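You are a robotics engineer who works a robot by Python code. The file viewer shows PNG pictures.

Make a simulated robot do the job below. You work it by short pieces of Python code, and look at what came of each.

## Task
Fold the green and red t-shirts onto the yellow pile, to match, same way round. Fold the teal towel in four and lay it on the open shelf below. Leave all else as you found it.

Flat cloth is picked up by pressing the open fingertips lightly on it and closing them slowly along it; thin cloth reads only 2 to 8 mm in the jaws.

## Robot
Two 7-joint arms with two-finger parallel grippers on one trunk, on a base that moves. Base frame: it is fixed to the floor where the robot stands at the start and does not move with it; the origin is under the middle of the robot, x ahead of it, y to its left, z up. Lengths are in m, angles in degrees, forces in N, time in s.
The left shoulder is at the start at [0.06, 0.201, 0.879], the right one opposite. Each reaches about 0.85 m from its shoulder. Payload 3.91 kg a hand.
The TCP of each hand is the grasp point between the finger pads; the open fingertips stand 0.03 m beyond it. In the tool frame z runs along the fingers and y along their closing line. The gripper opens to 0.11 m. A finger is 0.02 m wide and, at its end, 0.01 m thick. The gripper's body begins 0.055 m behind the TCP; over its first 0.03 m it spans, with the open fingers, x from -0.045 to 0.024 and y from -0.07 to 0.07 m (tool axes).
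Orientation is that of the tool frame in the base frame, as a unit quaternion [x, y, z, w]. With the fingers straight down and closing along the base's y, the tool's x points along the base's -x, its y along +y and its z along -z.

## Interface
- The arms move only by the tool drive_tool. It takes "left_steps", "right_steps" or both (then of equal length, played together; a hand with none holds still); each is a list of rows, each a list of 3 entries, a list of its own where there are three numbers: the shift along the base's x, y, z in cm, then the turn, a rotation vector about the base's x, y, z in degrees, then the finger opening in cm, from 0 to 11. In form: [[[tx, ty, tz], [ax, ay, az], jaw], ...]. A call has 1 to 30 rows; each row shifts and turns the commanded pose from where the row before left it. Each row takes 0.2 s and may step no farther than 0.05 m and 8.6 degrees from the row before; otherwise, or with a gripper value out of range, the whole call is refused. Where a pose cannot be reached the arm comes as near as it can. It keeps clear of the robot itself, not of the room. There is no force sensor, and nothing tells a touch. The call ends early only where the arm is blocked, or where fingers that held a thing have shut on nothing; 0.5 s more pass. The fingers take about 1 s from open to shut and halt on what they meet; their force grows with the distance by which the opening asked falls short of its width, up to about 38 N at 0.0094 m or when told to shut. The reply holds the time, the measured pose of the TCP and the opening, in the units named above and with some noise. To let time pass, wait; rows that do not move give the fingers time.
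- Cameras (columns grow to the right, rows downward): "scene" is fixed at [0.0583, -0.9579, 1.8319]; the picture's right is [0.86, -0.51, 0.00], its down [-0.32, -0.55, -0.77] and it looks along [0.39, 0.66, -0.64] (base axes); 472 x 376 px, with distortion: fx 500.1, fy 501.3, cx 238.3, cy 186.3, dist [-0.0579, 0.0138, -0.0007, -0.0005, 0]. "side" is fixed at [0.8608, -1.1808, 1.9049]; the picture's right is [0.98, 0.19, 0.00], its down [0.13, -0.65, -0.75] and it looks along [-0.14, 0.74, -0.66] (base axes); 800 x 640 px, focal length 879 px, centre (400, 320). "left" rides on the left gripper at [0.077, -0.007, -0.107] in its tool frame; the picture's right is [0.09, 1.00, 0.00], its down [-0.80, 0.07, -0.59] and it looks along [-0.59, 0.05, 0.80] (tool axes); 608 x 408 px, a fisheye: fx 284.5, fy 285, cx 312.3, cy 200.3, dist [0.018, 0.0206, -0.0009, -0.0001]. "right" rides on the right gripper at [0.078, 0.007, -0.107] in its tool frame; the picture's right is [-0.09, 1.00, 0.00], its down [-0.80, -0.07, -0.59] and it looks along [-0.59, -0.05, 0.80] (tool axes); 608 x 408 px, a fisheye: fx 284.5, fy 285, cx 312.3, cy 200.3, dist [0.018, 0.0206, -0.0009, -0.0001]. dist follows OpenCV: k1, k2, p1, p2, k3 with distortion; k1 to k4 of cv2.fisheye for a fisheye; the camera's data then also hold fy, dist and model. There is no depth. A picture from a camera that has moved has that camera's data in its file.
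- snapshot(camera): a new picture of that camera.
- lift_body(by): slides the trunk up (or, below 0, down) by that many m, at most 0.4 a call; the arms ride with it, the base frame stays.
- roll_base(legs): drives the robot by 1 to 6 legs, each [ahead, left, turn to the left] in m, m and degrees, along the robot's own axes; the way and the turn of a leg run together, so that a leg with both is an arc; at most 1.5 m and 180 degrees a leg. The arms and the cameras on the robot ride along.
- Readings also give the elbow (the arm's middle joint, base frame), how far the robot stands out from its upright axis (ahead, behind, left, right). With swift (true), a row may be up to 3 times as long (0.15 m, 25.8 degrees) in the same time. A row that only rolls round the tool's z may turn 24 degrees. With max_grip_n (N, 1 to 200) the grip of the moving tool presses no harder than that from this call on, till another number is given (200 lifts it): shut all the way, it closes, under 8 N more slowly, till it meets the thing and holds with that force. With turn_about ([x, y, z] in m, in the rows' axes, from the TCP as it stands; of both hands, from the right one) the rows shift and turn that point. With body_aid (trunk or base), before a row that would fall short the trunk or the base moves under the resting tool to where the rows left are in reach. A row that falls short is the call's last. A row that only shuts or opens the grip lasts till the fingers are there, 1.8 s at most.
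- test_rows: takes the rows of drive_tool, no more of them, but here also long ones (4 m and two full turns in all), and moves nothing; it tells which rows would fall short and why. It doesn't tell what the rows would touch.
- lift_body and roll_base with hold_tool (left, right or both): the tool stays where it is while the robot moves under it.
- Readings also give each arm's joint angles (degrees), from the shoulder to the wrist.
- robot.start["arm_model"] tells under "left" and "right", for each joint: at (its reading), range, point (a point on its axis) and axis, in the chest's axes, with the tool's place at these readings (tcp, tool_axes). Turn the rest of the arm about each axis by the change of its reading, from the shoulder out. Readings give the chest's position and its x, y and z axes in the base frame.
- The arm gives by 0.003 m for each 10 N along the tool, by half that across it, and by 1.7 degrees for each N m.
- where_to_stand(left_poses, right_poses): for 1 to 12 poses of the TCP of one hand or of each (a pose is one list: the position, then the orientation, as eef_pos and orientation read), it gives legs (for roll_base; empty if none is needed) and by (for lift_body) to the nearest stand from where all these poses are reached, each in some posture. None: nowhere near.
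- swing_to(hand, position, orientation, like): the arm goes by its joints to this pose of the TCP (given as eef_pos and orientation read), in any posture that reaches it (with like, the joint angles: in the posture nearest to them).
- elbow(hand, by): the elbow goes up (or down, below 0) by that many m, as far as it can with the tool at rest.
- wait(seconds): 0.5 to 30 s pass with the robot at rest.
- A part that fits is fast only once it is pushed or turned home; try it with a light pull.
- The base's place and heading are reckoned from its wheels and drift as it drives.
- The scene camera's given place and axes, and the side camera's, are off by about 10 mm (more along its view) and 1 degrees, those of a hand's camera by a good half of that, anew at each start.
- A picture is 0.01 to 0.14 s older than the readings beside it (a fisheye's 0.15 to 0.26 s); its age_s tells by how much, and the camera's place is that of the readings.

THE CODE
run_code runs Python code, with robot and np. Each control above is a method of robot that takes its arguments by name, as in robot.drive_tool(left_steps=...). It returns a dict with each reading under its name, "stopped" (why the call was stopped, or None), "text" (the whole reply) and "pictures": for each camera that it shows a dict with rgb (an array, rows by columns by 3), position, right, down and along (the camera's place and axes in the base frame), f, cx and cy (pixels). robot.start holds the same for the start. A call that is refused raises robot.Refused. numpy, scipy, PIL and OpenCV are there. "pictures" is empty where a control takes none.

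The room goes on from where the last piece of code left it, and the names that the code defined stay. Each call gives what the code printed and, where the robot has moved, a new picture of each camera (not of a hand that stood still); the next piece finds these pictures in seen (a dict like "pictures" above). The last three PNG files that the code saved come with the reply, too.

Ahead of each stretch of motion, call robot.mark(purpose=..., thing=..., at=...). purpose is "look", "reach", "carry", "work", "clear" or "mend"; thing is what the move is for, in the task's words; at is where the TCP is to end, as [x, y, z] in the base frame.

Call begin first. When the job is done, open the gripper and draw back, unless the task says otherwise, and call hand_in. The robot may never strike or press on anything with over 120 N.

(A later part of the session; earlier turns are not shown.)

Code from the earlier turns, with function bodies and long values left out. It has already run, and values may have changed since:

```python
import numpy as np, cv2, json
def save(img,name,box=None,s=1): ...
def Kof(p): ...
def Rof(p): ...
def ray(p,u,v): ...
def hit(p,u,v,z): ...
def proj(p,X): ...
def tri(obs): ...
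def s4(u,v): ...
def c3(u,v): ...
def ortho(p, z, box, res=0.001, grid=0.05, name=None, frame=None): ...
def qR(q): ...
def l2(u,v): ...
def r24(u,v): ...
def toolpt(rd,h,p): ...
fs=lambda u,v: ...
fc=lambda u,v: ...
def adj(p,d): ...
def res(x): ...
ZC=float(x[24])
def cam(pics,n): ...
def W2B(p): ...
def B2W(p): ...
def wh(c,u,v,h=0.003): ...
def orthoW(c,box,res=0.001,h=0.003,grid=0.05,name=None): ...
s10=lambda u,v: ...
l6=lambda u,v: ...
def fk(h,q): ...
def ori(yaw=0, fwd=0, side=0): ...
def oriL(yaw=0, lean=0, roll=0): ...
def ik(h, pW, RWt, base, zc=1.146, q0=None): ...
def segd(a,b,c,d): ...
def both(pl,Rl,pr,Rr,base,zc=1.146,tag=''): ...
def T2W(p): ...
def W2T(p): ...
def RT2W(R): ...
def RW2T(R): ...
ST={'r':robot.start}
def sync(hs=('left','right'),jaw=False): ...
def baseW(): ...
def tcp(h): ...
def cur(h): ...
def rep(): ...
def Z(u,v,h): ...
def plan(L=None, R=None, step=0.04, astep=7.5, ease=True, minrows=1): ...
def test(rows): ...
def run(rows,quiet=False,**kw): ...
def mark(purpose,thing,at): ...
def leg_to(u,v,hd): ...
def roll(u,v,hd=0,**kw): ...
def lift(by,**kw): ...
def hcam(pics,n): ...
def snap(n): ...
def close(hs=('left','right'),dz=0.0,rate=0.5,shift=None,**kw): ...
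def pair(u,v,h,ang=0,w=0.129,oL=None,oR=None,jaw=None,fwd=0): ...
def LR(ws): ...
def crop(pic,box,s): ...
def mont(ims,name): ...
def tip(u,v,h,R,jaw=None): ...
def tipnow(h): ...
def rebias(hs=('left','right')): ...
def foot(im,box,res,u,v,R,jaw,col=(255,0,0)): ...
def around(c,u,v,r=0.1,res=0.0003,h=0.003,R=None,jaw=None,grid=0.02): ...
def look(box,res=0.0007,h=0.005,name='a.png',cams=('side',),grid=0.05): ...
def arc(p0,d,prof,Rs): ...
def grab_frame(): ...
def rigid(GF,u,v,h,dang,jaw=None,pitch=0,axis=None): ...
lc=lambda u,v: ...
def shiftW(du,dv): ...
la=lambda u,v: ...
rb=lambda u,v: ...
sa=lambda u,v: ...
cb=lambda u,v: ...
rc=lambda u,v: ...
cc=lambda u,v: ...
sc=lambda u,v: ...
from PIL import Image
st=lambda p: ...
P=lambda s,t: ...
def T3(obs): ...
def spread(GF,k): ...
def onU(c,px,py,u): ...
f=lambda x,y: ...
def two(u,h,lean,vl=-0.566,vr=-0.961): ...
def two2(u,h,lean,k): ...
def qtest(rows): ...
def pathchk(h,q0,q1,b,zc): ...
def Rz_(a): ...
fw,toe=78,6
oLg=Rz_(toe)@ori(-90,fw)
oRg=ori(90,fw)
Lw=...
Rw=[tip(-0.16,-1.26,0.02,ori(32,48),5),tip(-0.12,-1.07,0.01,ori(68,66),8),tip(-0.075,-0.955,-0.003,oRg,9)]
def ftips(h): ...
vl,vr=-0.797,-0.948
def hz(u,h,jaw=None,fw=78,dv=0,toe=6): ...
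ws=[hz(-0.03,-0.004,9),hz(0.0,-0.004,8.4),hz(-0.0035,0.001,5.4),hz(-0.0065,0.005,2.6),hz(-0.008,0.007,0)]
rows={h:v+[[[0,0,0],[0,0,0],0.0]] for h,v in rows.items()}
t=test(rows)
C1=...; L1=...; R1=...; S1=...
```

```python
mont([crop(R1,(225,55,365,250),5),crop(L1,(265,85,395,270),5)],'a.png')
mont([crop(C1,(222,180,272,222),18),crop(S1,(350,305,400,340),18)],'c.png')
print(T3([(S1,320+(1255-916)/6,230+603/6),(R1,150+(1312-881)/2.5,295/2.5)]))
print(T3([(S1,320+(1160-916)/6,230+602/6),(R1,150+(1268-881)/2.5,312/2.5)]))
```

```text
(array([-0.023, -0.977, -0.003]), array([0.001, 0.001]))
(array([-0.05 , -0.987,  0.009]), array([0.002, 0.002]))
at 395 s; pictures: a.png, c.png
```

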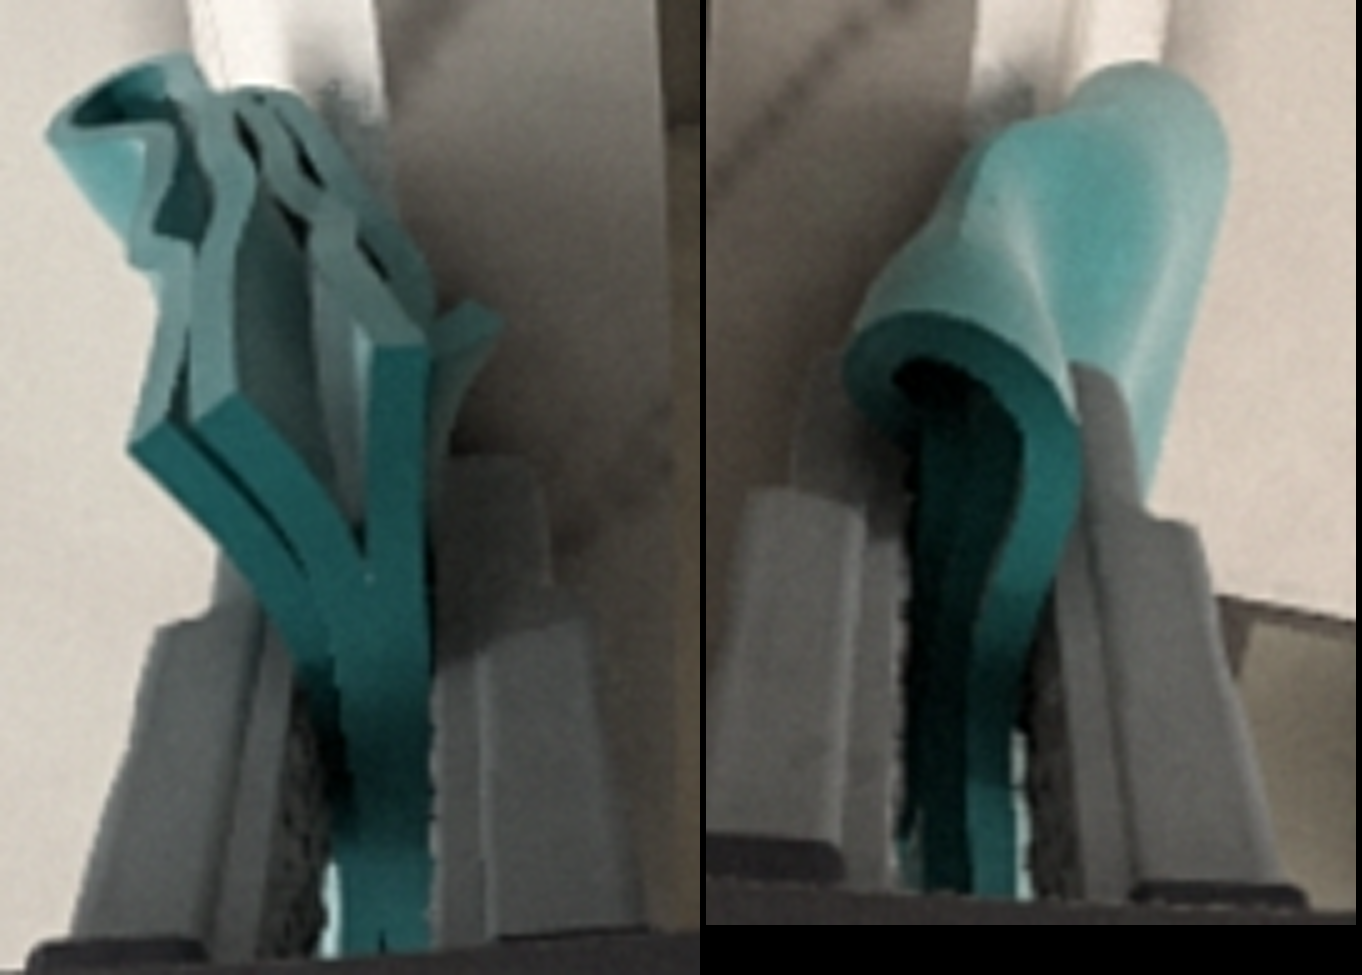

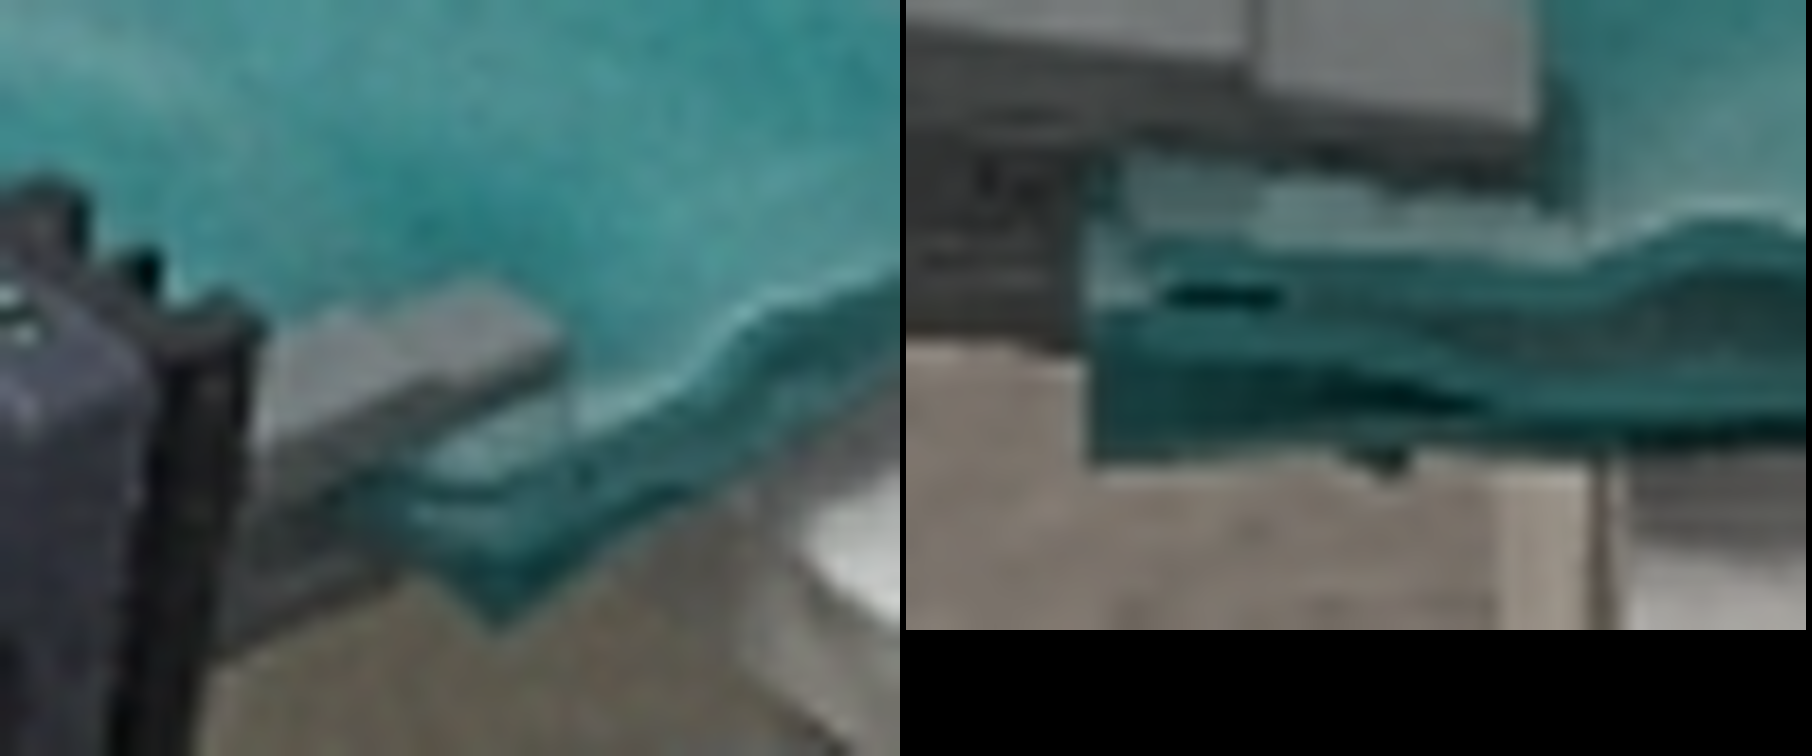

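```python
print(ST['r']['trunk travel left (down, up)'])
HS=0.525-ZC; DV=-0.22
wa=[hz(-0.03,0.03),hz(-0.075,0.048,fw=76,dv=-0.01),hz(-0.12,0.03,fw=73,dv=-0.05),hz(-0.13,-0.09,fw=70,dv=-0.14),hz(-0.09,HS+0.165,fw=70,dv=-0.205),hz(-0.03,HS+0.135,fw=70,dv=DV)]
wb=[hz(0.10,HS+0.13,fw=69,dv=DV),hz(0.205,HS+0.122,fw=67,dv=DV)]
wc=[hz(0.195,HS+0.085,fw=62,dv=DV),hz(0.165,HS+0.048,fw=54,dv=DV),hz(0.135,HS+0.02,fw=48,dv=DV)]
wd=[hz(0.13,HS+0.026,2.8,fw=46,dv=DV),hz(0.06,HS+0.035,2.8,fw=44,dv=DV),hz(-0.06,HS+0.12,4,fw=44,dv=DV)]
ra=plan(**LR(wa),step=0.036); t=test(ra)
t=test(plan(**LR(wa+wb+wc+wd),step=0.045))
```

```text
[-0.438, 0.152]
16 rows: every row is in reach
31 rows: left hand would fall short: row 10, 11, 12 (row 10: joint 2 at its end (1 is at the shoulder); short by 0.023 m and 0.0 degrees; another posture of the arm reaches the last pose; with body_aid the robot looks for a place from which the rows are in reach)
at 395 s; pictures: scene, side
```

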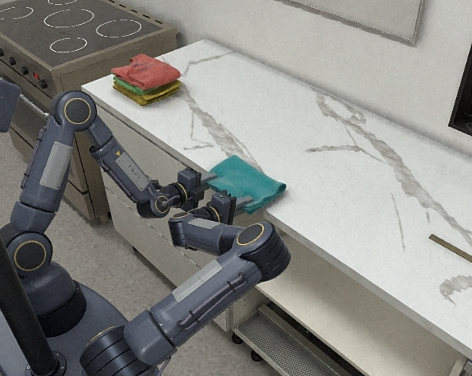

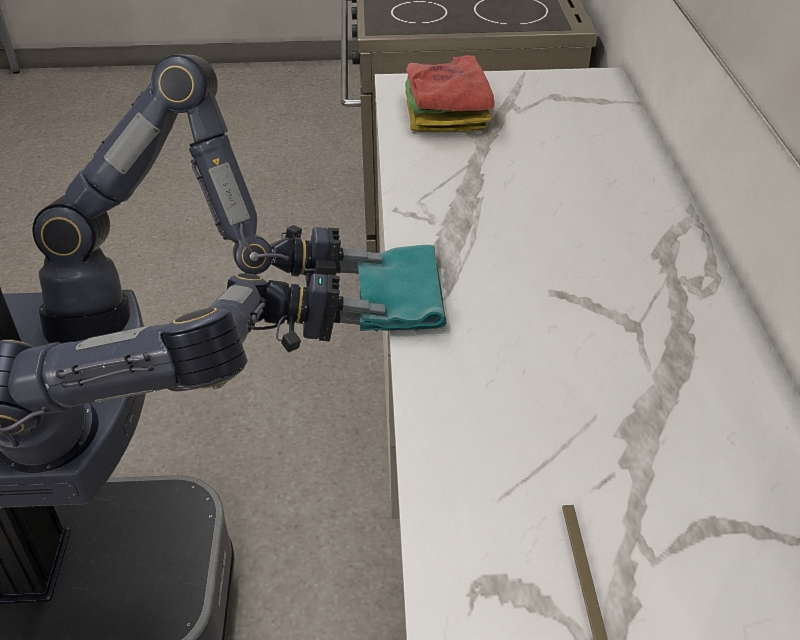

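```python
wa=[hz(-0.03,0.028),hz(-0.075,0.045,fw=76,dv=-0.012),hz(-0.115,0.035,fw=73,dv=-0.07),hz(-0.125,-0.005,fw=70,dv=-0.17)]
ra=plan(**LR(wa),step=[0.022,0.026,0.032,0.036]); t=test(ra)
if 'every row' in t:
    mark('carry','teal towel',Z(0.11,-1.017,HS+0.04))
    run(ra)
    L1=snap('left');R1=snap('right');S1=snap('side');C1=snap('scene')
    mont([crop(L1,(100,0,500,280),2.2),crop(R1,(100,0,500,280),2.2)],'a.png')
    mont([crop(S1,(240,280,420,450),5)],'c.png')
```

```text
10 rows: every row is in reach
t 397.3 stopped None base [-0.624 -0.968 -0.1  ] chest z 0.9939 out [0.5, 0.29, 0.3, 0.49]
  left W [-0.1539, -0.9721, 0.0036] err mm [-0.9 -2.1 -1.7] deg 0.2 jaw 11.0 mm q [ -27.   52.   19.  122. -126.   81.   54.] elb [-0.33  -0.806  1.233]
  right W [-0.1527, -1.1191, 0.0047] err mm [ 0.5 -1.1 -0.6] deg 0.3 jaw 10.6 mm q [  34.   48.   51.  140.   21.  -77. -147.] elb [-0.357 -1.375  1.162]
at 400 s; pictures: scene, right, left, side, a.png, c.png
```

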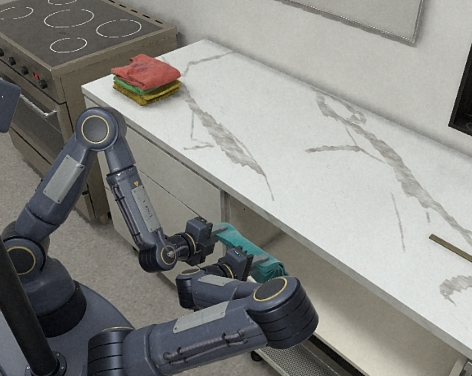

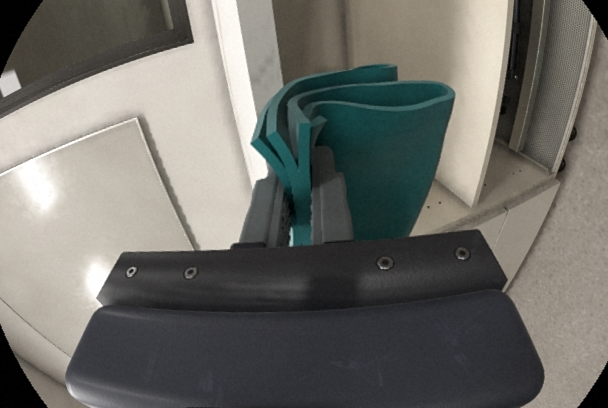

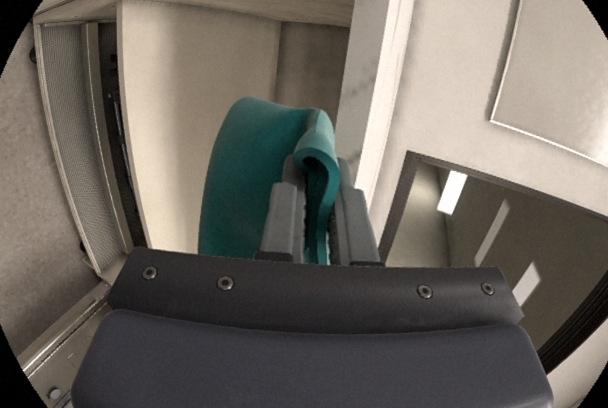

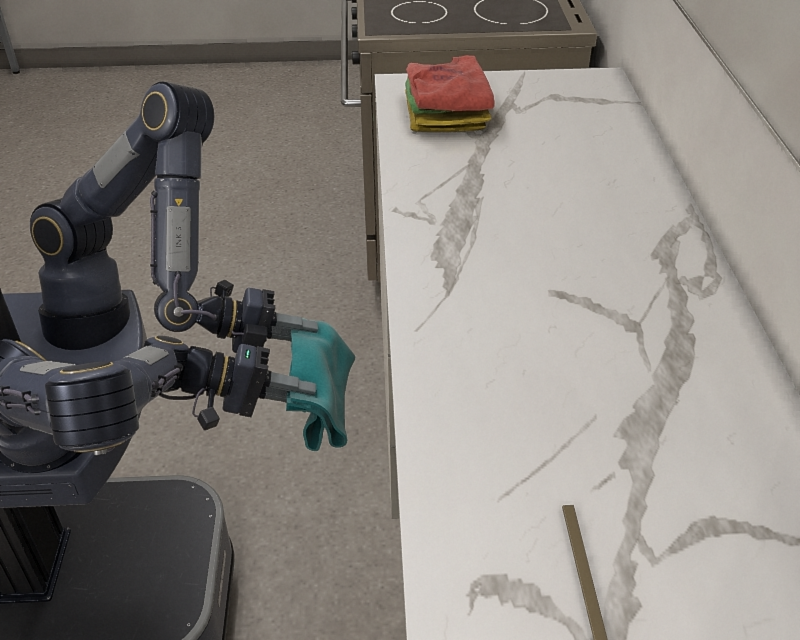

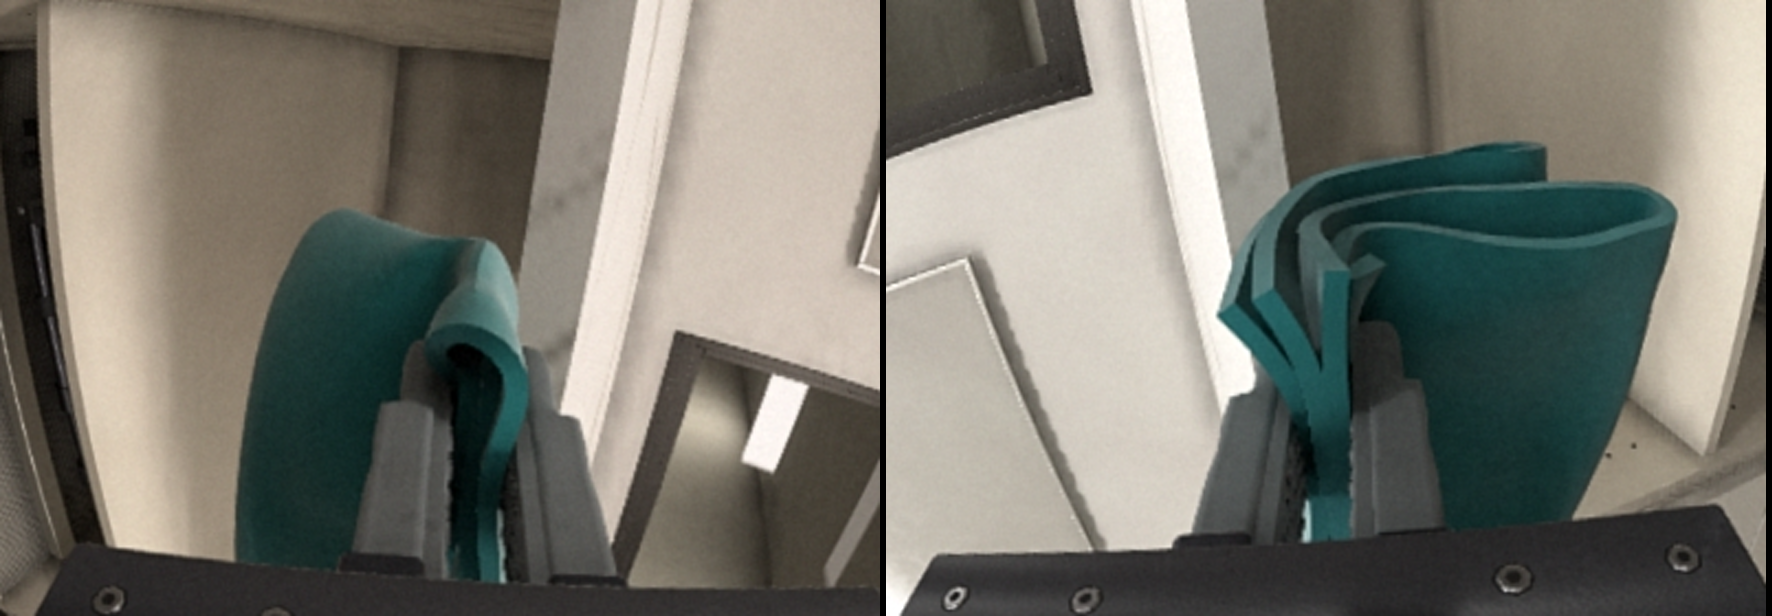

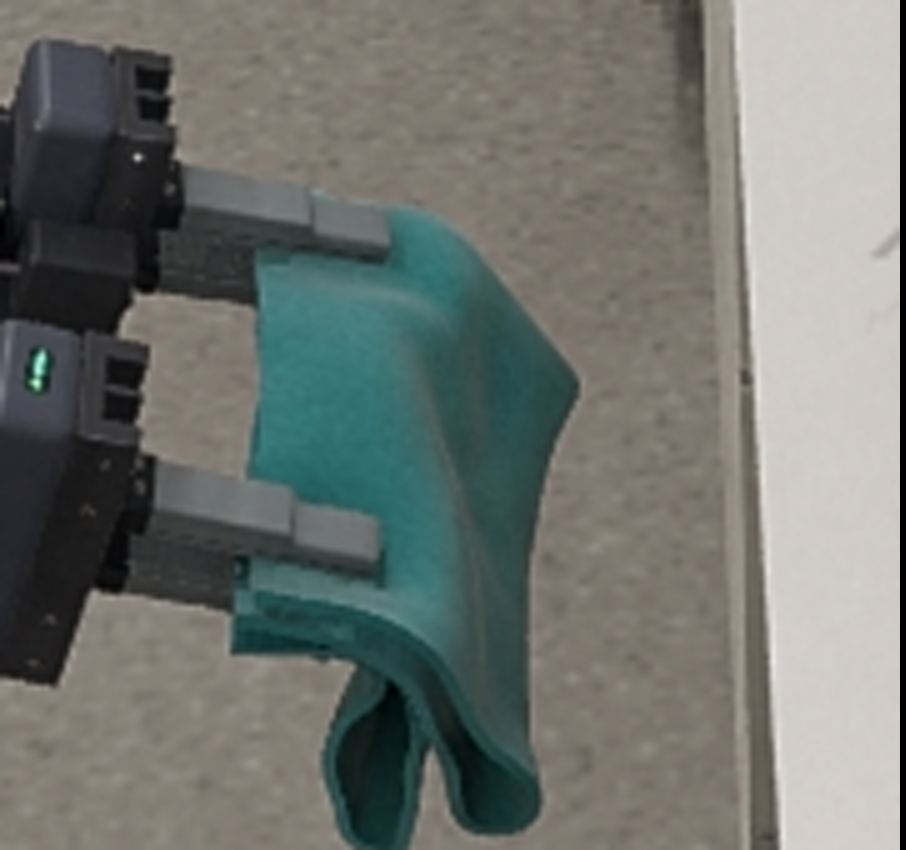

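```python
print('lowest',T3([(R1,458.6,97.7),(S1,315,450)]),tipnow('right'))
Lh,Rh=L1,R1
lift(-0.235)
L1=snap('left');R1=snap('right');S1=snap('side');C1=snap('scene')
print(tipnow('left'),tipnow('right'))
mont([crop(L1,(0,0,608,408),1.5),crop(R1,(0,0,608,408),1.5)],'a.png')
```

```text
lowest (array([-0.131, -1.143, -0.113]), array([0.002, 0.002])) [-0.124 -1.119 -0.005]
t 403.0 stopped None base [-0.624 -0.968 -0.1  ] chest z 0.7589 out [0.5, 0.29, 0.3, 0.49]
  left W [-0.1539, -0.9709, -0.2305] err mm [0. 0. 0.] deg 0.0 jaw 11.0 mm q [ -27.   51.   19.  122. -126.   81.   54.] elb [-0.33  -0.804  0.999]
  right W [-0.1532, -1.1185, -0.23] err mm [0. 0. 0.] deg 0.0 jaw 10.6 mm q [  34.   48.   51.  140.   21.  -77. -148.] elb [-0.357 -1.375  0.926]
[-0.126 -0.968 -0.241] [-0.125 -1.118 -0.24 ]
at 403 s; pictures: scene, right, left, side, a.png
```

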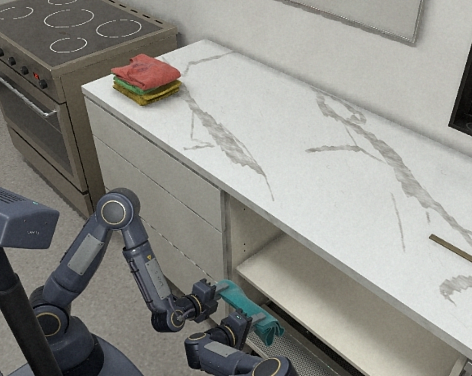

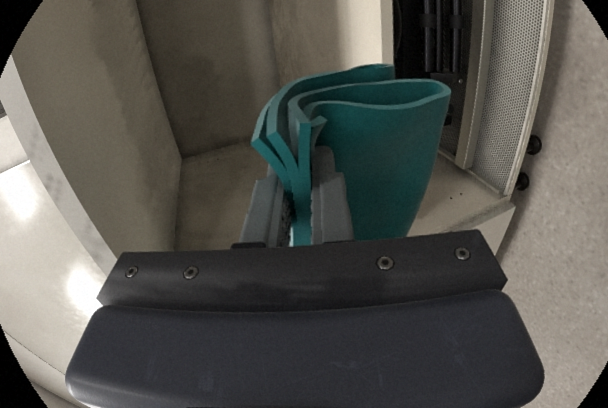

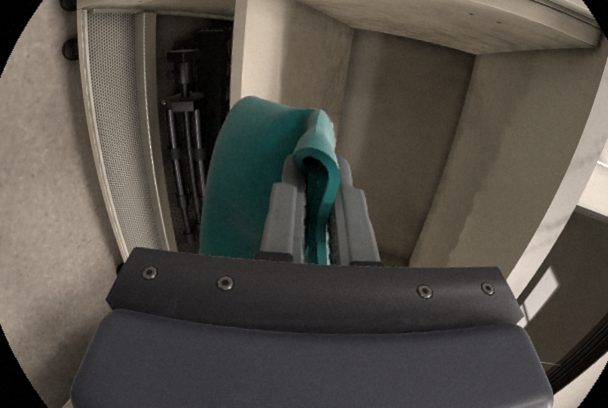

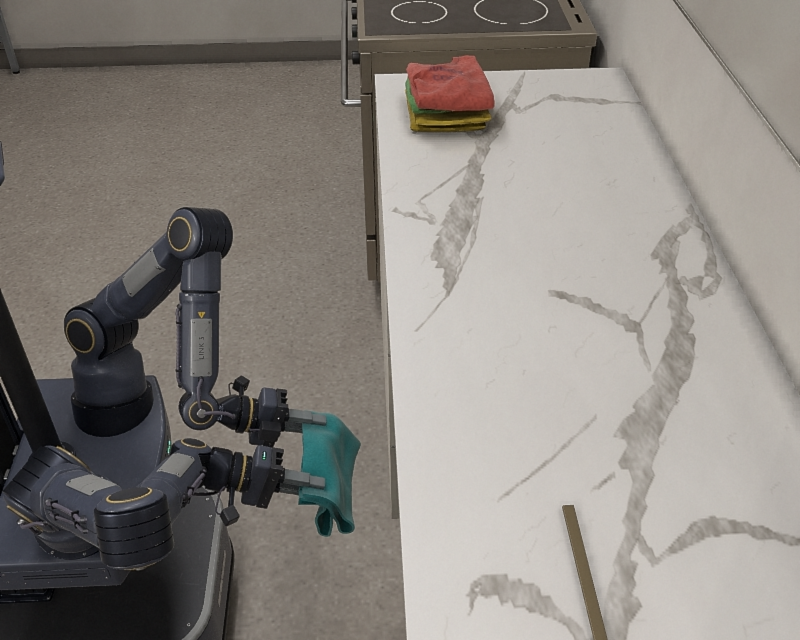

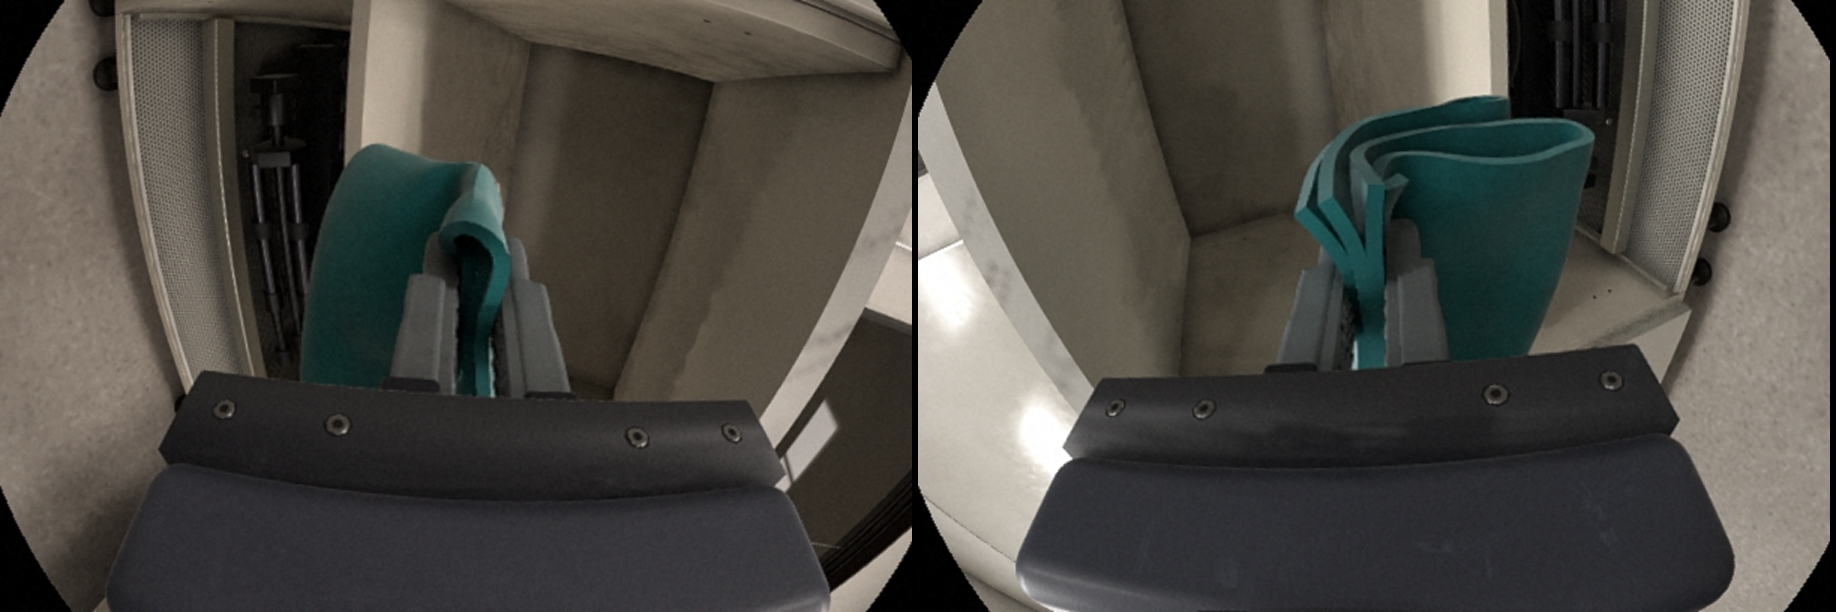

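```python
rep()
pl=snap('left');pr=snap('right');ps=snap('side');pc=snap('scene')
```

```text
t 403.0 stopped None base [-0.624 -0.968 -0.1  ] chest z 0.7589 out [0.5, 0.29, 0.3, 0.49]
  left W [-0.1539, -0.9709, -0.2305] err mm [0. 0. 0.] deg 0.0 jaw 11.0 mm q [ -27.   51.   19.  122. -126.   81.   54.] elb [-0.33  -0.804  0.999]
  right W [-0.1532, -1.1185, -0.23] err mm [0. 0. 0.] deg 0.0 jaw 10.6 mm q [  34.   48.   51.  140.   21.  -77. -148.] elb [-0.357 -1.375  0.926]
at 403 s; pictures: none, as the robot has not moved
```

```python
Image.fromarray(np.hstack([cv2.resize(np.asarray(pl['rgb']),None,fx=1.5,fy=1.5,interpolation=cv2.INTER_CUBIC),cv2.resize(np.asarray(pr['rgb']),None,fx=1.5,fy=1.5,interpolation=cv2.INTER_CUBIC)])).save('a.png')
Image.fromarray(np.asarray(ps['rgb'])).resize((1200,960),Image.BICUBIC).save('c.png')
Image.fromarray(np.asarray(pc['rgb'])).resize((1180,940),Image.BICUBIC).save('b.png')
print(HS,DV,ZC)
```

```text
-0.383742251581758 -0.22 0.908742251581758
at 403 s; pictures: a.png, c.png, b.png
```

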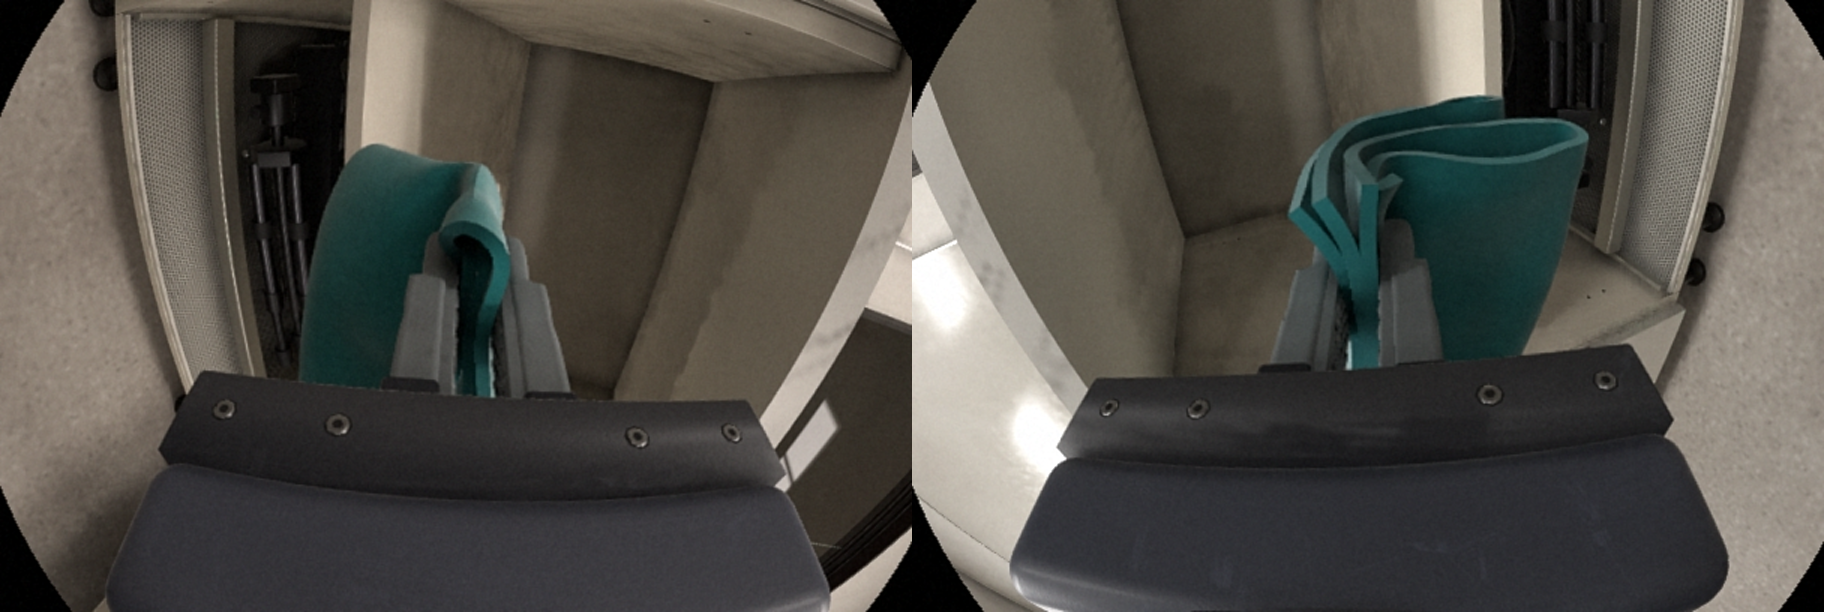

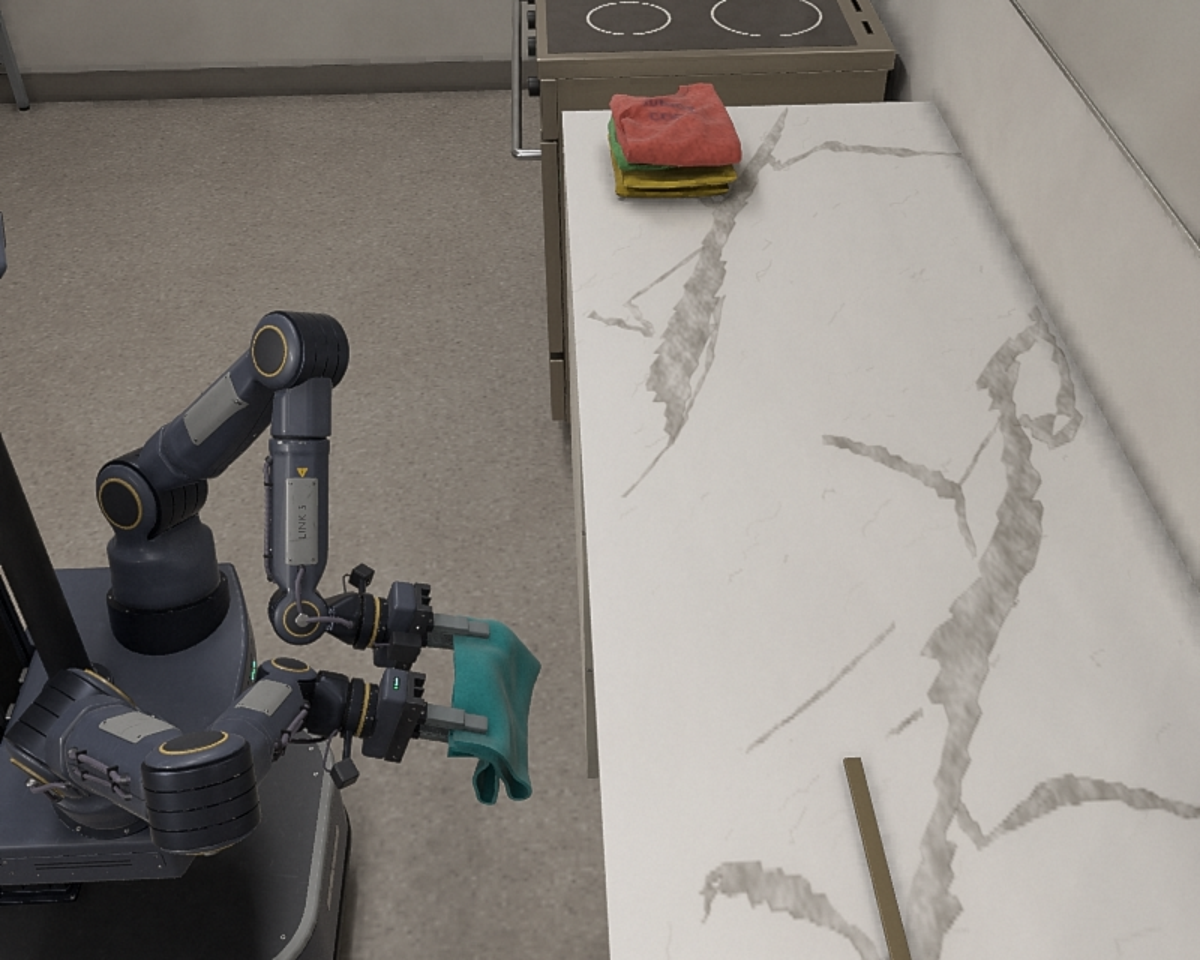

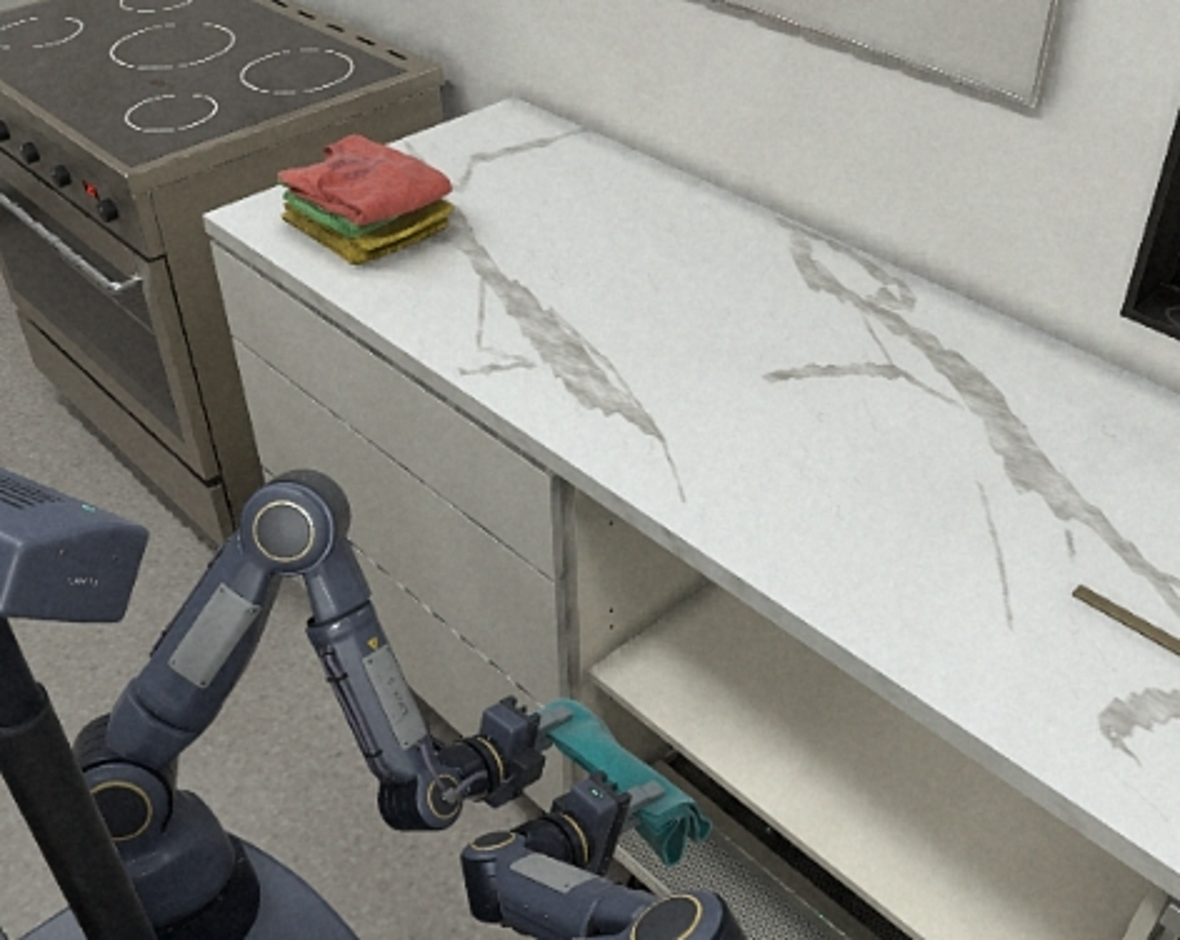

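```python
def ray2(c,px,py):
    a=wh(c,px,py,-0.3); b=wh(c,px,py,-0.4); a=a-[0,0,ZC]; b=b-[0,0,ZC]; return a,b
def inter(r1,r2):
    (a,b),(c,d)=r1,r2
    A=np.array([[b[0]-a[0],-(d[0]-c[0])],[b[2]-a[2],-(d[2]-c[2])]]); t=np.linalg.solve(A,[c[0]-a[0],c[2]-a[2]])
    return (a+t[0]*(b-a)).round(4),(c+t[1]*(d-c)).round(4)
mont([crop(pl,(200,0,320,120),6),crop(pr,(340,0,460,120),6)],'a.png')
mont([crop(pc,(220,240,340,360),7)],'c.png')
print(inter(ray2(pc,236.4,267.2),ray2(pl,243,67)))
print(inter(ray2(pc,236.4,267.2),ray2(pr,382,33)))
```

```text
(array([ 0.037, -0.837, -0.392]), array([ 0.037, -0.936, -0.392]))
(array([ 0.04 , -0.834, -0.397]), array([ 0.04 , -1.169, -0.397]))
at 403 s; pictures: a.png, c.png
```

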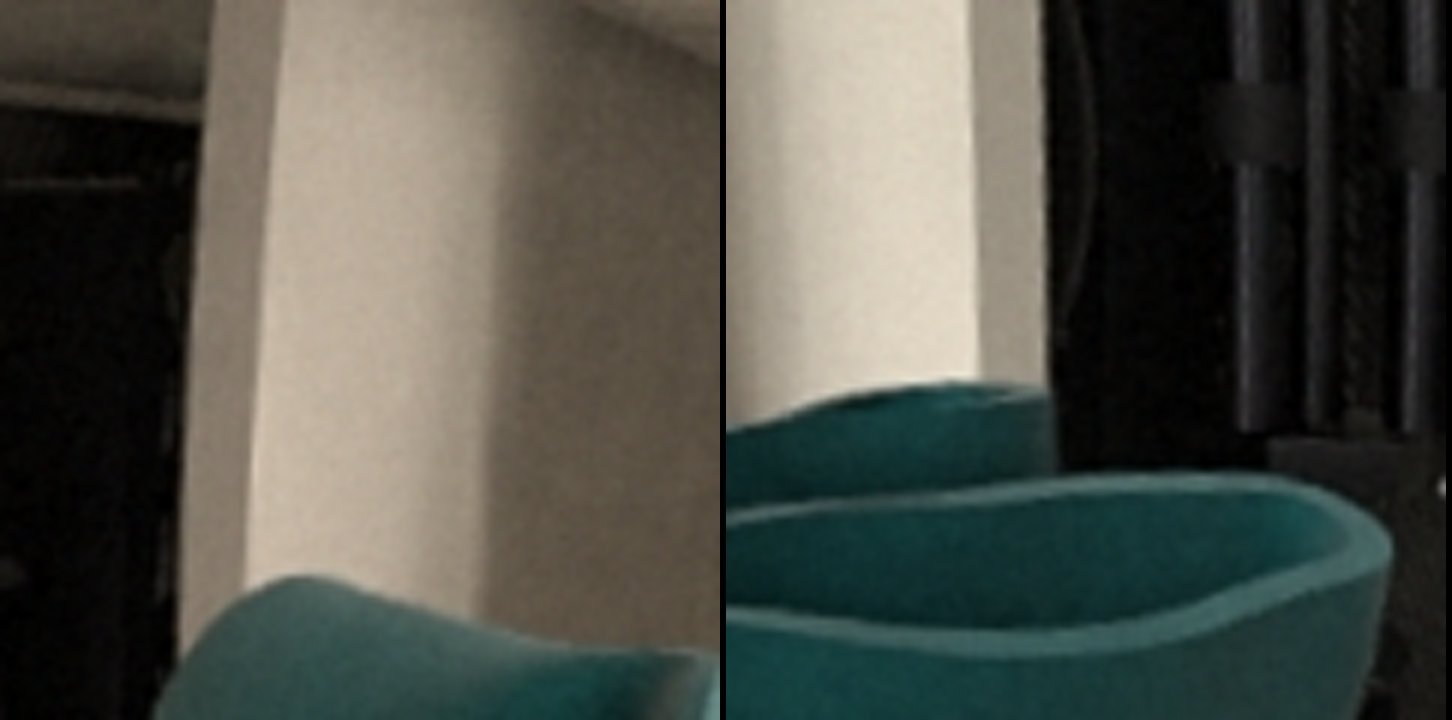

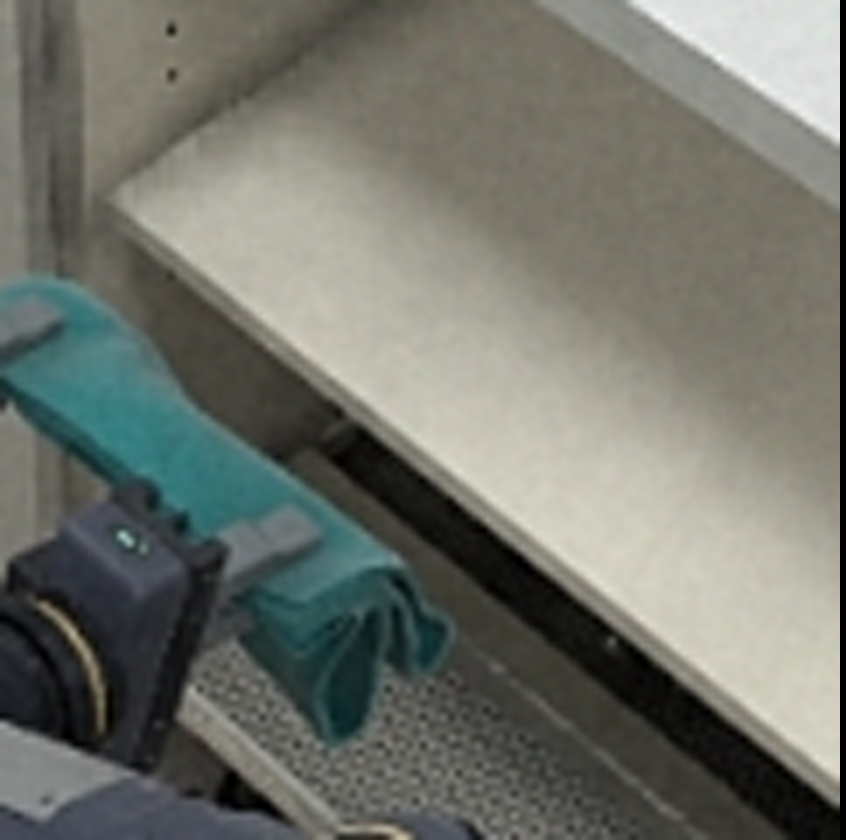

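```python
HS=-0.392
path=[hz(0.06,HS+0.145,fw=74,dv=-0.205),hz(0.255,HS+0.135,fw=76,dv=DV),hz(0.27,HS+0.11,fw=76,dv=DV),hz(0.235,HS+0.095,fw=72,dv=DV),hz(0.20,HS+0.068,fw=62,dv=DV),hz(0.17,HS+0.043,fw=54,dv=DV),hz(0.14,HS+0.02,fw=48,dv=DV)]
def chk(path,b,zc):
    q={h:np.array(ST['r'][h+'_joint angles']) for h in('left','right')}
    for w in path:
        s=''
        for i,h in enumerate(('left','right')):
            a=ik(h,w[i][0],w[i][1],b,zc,q0=q[h]); q[h]=a['q']; c=a['chain']-[0,0,ZC]
            d=min(segd(c[k]*[1,0,1],c[k+1]*[1,0,1],np.array([0,0,-0.03]),np.array([0.6,0,-0.03])) for k in range(3))
            s+=' %s e%.3f q%s elb %s wr %s d %.3f |'%(h[0],a['err'],a['q'].round().astype(int),c[1].round(2),c[2].round(2),d)
        print(s)
chk(path,baseW(),0.759)
print()
chk(path,baseW(),0.66)
rows=plan(**LR(path),step=[0.04,0.04,0.02,0.015,0.015,0.015,0.012]); t=test(rows)
```

```text
l e0.000 q[ -40   65  -15   86 -124   48   53] elb [-0.33 -0.9   0.05] wr [-0.16 -1.03 -0.18] d 0.192 | r e0.000 q[  -3   46   -2  104    8  -45 -113] elb [-0.32 -1.24  0.07] wr [-0.17 -1.15 -0.18] d 0.192 |
 l e0.062 q[-21 104 -14   3 -72  32 -19] elb [-0.26 -0.91 -0.19] wr [ 0.02 -1.04 -0.24] d 0.202 | r e0.000 q[ -8  74 -24  48  -1 -16 -86] elb [-0.24 -1.16 -0.05] wr [ 0.03 -1.17 -0.2 ] d 0.135 |
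 l e0.149 q[-19 111 -17   3 -64  33 -25] elb [-0.27 -0.9  -0.23] wr [ 0.01 -1.03 -0.31] d 0.267 | r e0.000 q[ -8  81 -32  39  -5 -14 -74] elb [-0.23 -1.15 -0.08] wr [ 0.04 -1.17 -0.23] d 0.154 |
 l e0.000 q[-26  98 -31  16 -66  28  -2] elb [-0.26 -0.92 -0.14] wr [ 0.01 -1.04 -0.22] d 0.183 | r e0.000 q[-12  76 -35  53  -8 -17 -68] elb [-0.24 -1.13 -0.05] wr [ 0.01 -1.17 -0.22] d 0.154 |
 l e0.000 q[-30  91 -28  32 -61  27  -5] elb [-0.27 -0.93 -0.09] wr [-0.01 -1.04 -0.21] d 0.170 | r e0.000 q[-13  72 -32  60 -19 -11 -61] elb [-0.25 -1.14 -0.02] wr [-0.01 -1.17 -0.21] d 0.150 |
 l e0.000 q[-30  87 -23  39 -56  28 -12] elb [-0.27 -0.92 -0.07] wr [-0.02 -1.04 -0.21] d 0.168 | r e0.000 q[-12  68 -27  65 -29  -5 -57] elb [-0.26 -1.15 -0.01] wr [-0.02 -1.17 -0.21] d 0.151 |
 l e0.000 q[-31  84 -20  46 -53  28 -15] elb [-0.28 -0.92 -0.06] wr [-0.03 -1.04 -0.21] d 0.174 | r e0.000 q[-11  66 -24  69 -34  -2 -54] elb [-0.26 -1.16 -0.  ] wr [-0.03 -1.17 -0.21] d 0.158 |

 l e0.000 q[ -39   53   -9   85 -114   46   35] elb [-0.36 -0.86  0.  ] wr [-0.16 -1.03 -0.18] d 0.192 | r e0.000 q[  -8   34   -3  103   19  -32 -122] elb [-0.38 -1.24  0.03] wr [-0.17 -1.15 -0.18] d 0.192 |
 l e0.060 q[-24  96  -6   3 -68  36 -32] elb [-0.26 -0.91 -0.23] wr [ 0.02 -1.05 -0.24] d 0.208 | r e0.000 q[-11  65 -23  48  -1  -6 -88] elb [-0.27 -1.17 -0.09] wr [ 0.03 -1.17 -0.2 ] d 0.150 |
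 l e0.131 q[-22 102  -9   3 -61  36 -37] elb [-0.26 -0.91 -0.27] wr [ 0.02 -1.04 -0.31] d 0.271 | r e0.000 q[-10  70 -27  41 -13  -6 -72] elb [-0.25 -1.16 -0.12] wr [ 0.04 -1.17 -0.23] d 0.170 |
 l e0.000 q[-29  87 -24  21 -63  31 -14] elb [-0.27 -0.91 -0.18] wr [ 0.01 -1.04 -0.22] d 0.190 | r e0.000 q[-14  65 -32  55 -18  -9 -64] elb [-0.27 -1.15 -0.09] wr [ 0.01 -1.17 -0.22] d 0.170 |
 l e0.000 q[-31  81 -22  34 -56  32 -19] elb [-0.28 -0.91 -0.14] wr [-0.01 -1.04 -0.21] d 0.179 | r e0.000 q[-13  60 -24  61 -31  -1 -59] elb [-0.28 -1.17 -0.06] wr [-0.01 -1.17 -0.21] d 0.165 |
 l e0.000 q[-32  77 -19  40 -50  34 -24] elb [-0.29 -0.91 -0.12] wr [-0.02 -1.04 -0.21] d 0.177 | r e0.000 q[-10  56 -17  66 -37   7 -57] elb [-0.29 -1.19 -0.05] wr [-0.02 -1.17 -0.21] d 0.167 |
 l e0.000 q[-33  74 -17  47 -47  35 -26] elb [-0.29 -0.9  -0.1 ] wr [-0.03 -1.04 -0.21] d 0.183 | r e0.000 q[ -9  54 -13  70 -40  11 -57] elb [-0.3  -1.2  -0.05] wr [-0.03 -1.17 -0.21] d 0.174 |
23 rows: left hand would fall short: row 11, 12 (row 11: joint 4 at its end (1 is at the shoulder); short by 0.02 m and 0.0 degrees; another posture of the arm reaches the last pose; with body_aid the robot looks for a place from which the rows are in reach)
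at 403 s; pictures: scene, side
```

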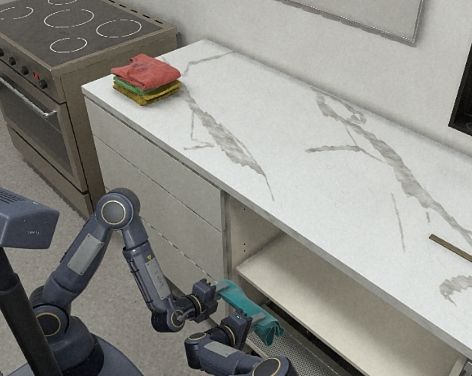

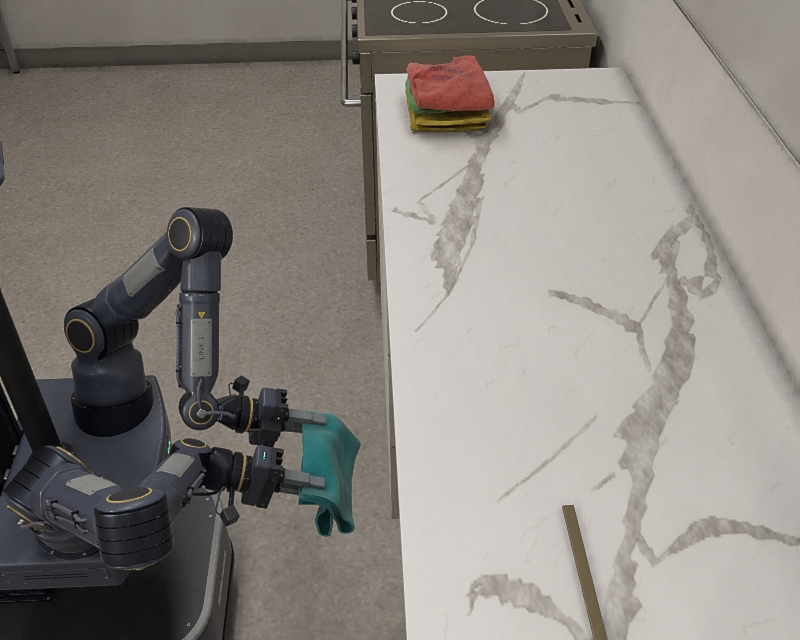

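```python
DV=-0.21
chk([hz(0.06,HS+0.145,fw=74,dv=-0.2),hz(0.255,HS+0.135,fw=76,dv=DV),hz(0.27,HS+0.11,fw=76,dv=DV),hz(0.20,HS+0.068,fw=62,dv=DV),hz(0.14,HS+0.02,fw=48,dv=DV),hz(0.06,HS+0.03,fw=48,dv=DV)],(-0.534,-0.968,0),0.759)
mark('carry','teal towel',Z(-0.063,-1.04,-0.23))
roll(-0.534,-0.968,0)
print(tipnow('left'),tipnow('right'))
```

```text
l e0.000 q[ -45   59  -12  104 -124   58   61] elb [-0.27 -0.9   0.09] wr [-0.16 -1.02 -0.18] d 0.192 | r e0.000 q[   1   40    3  123    9  -58 -116] elb [-0.26 -1.26  0.09] wr [-0.17 -1.15 -0.18] d 0.192 |
 l e0.000 q[ -40   81  -34   57 -106   29   46] elb [-0.22 -0.95 -0.03] wr [ 0.03 -1.03 -0.2 ] d 0.124 | r e0.000 q[-13  61 -23  78   3 -33 -92] elb [-0.19 -1.16  0.03] wr [ 0.03 -1.16 -0.2 ] d 0.097 |
 l e0.000 q[-40  88 -42  51 -98  25  46] elb [-0.22 -0.97 -0.06] wr [ 0.04 -1.03 -0.23] d 0.143 | r e0.000 q[-16  68 -33  73   0 -32 -80] elb [-0.17 -1.13 -0.  ] wr [ 0.04 -1.16 -0.23] d 0.106 |
 l e0.000 q[-46  81 -39  67 -90  19  39] elb [-0.24 -0.98 -0.02] wr [-0.01 -1.03 -0.21] d 0.146 | r e0.000 q[-22  64 -37  87  -7 -26 -71] elb [-0.2  -1.11  0.03] wr [-0.01 -1.16 -0.21] d 0.118 |
 l e0.000 q[-45  76 -31  75 -73  18  18] elb [-0.24 -0.96  0.01] wr [-0.03 -1.03 -0.21] d 0.151 | r e0.000 q[-23  61 -36  93 -17 -17 -64] elb [-0.2  -1.12  0.04] wr [-0.03 -1.16 -0.21] d 0.130 |
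 l e0.000 q[-63  77 -45  93 -81   8  43] elb [-0.33 -1.02  0.02] wr [-0.11 -1.03 -0.2 ] d 0.202 | r e0.000 q[-32  57 -43 112 -15 -27 -64] elb [-0.24 -1.09  0.08] wr [-0.11 -1.16 -0.2 ] d 0.174 |
t 404.8 stopped None base [-0.536 -0.963 -0.   ] chest z 0.7589 out [0.5, 0.29, 0.3, 0.49]
  left W [-0.0638, -0.9705, -0.231] err mm [0. 0. 0.] deg 0.0 jaw 11.0 mm q [ -27.   51.   19.  122. -126.   81.   54.] elb [-0.24  -0.804  0.999]
  right W [-0.0632, -1.1181, -0.2304] err mm [0. 0. 0.] deg 0.0 jaw 10.6 mm q [  34.   48.   51.  140.   21.  -77. -148.] elb [-0.268 -1.375  0.926]
[-0.036 -0.968 -0.241] [-0.035 -1.118 -0.241]
at 405 s; pictures: scene, right, left, side
```

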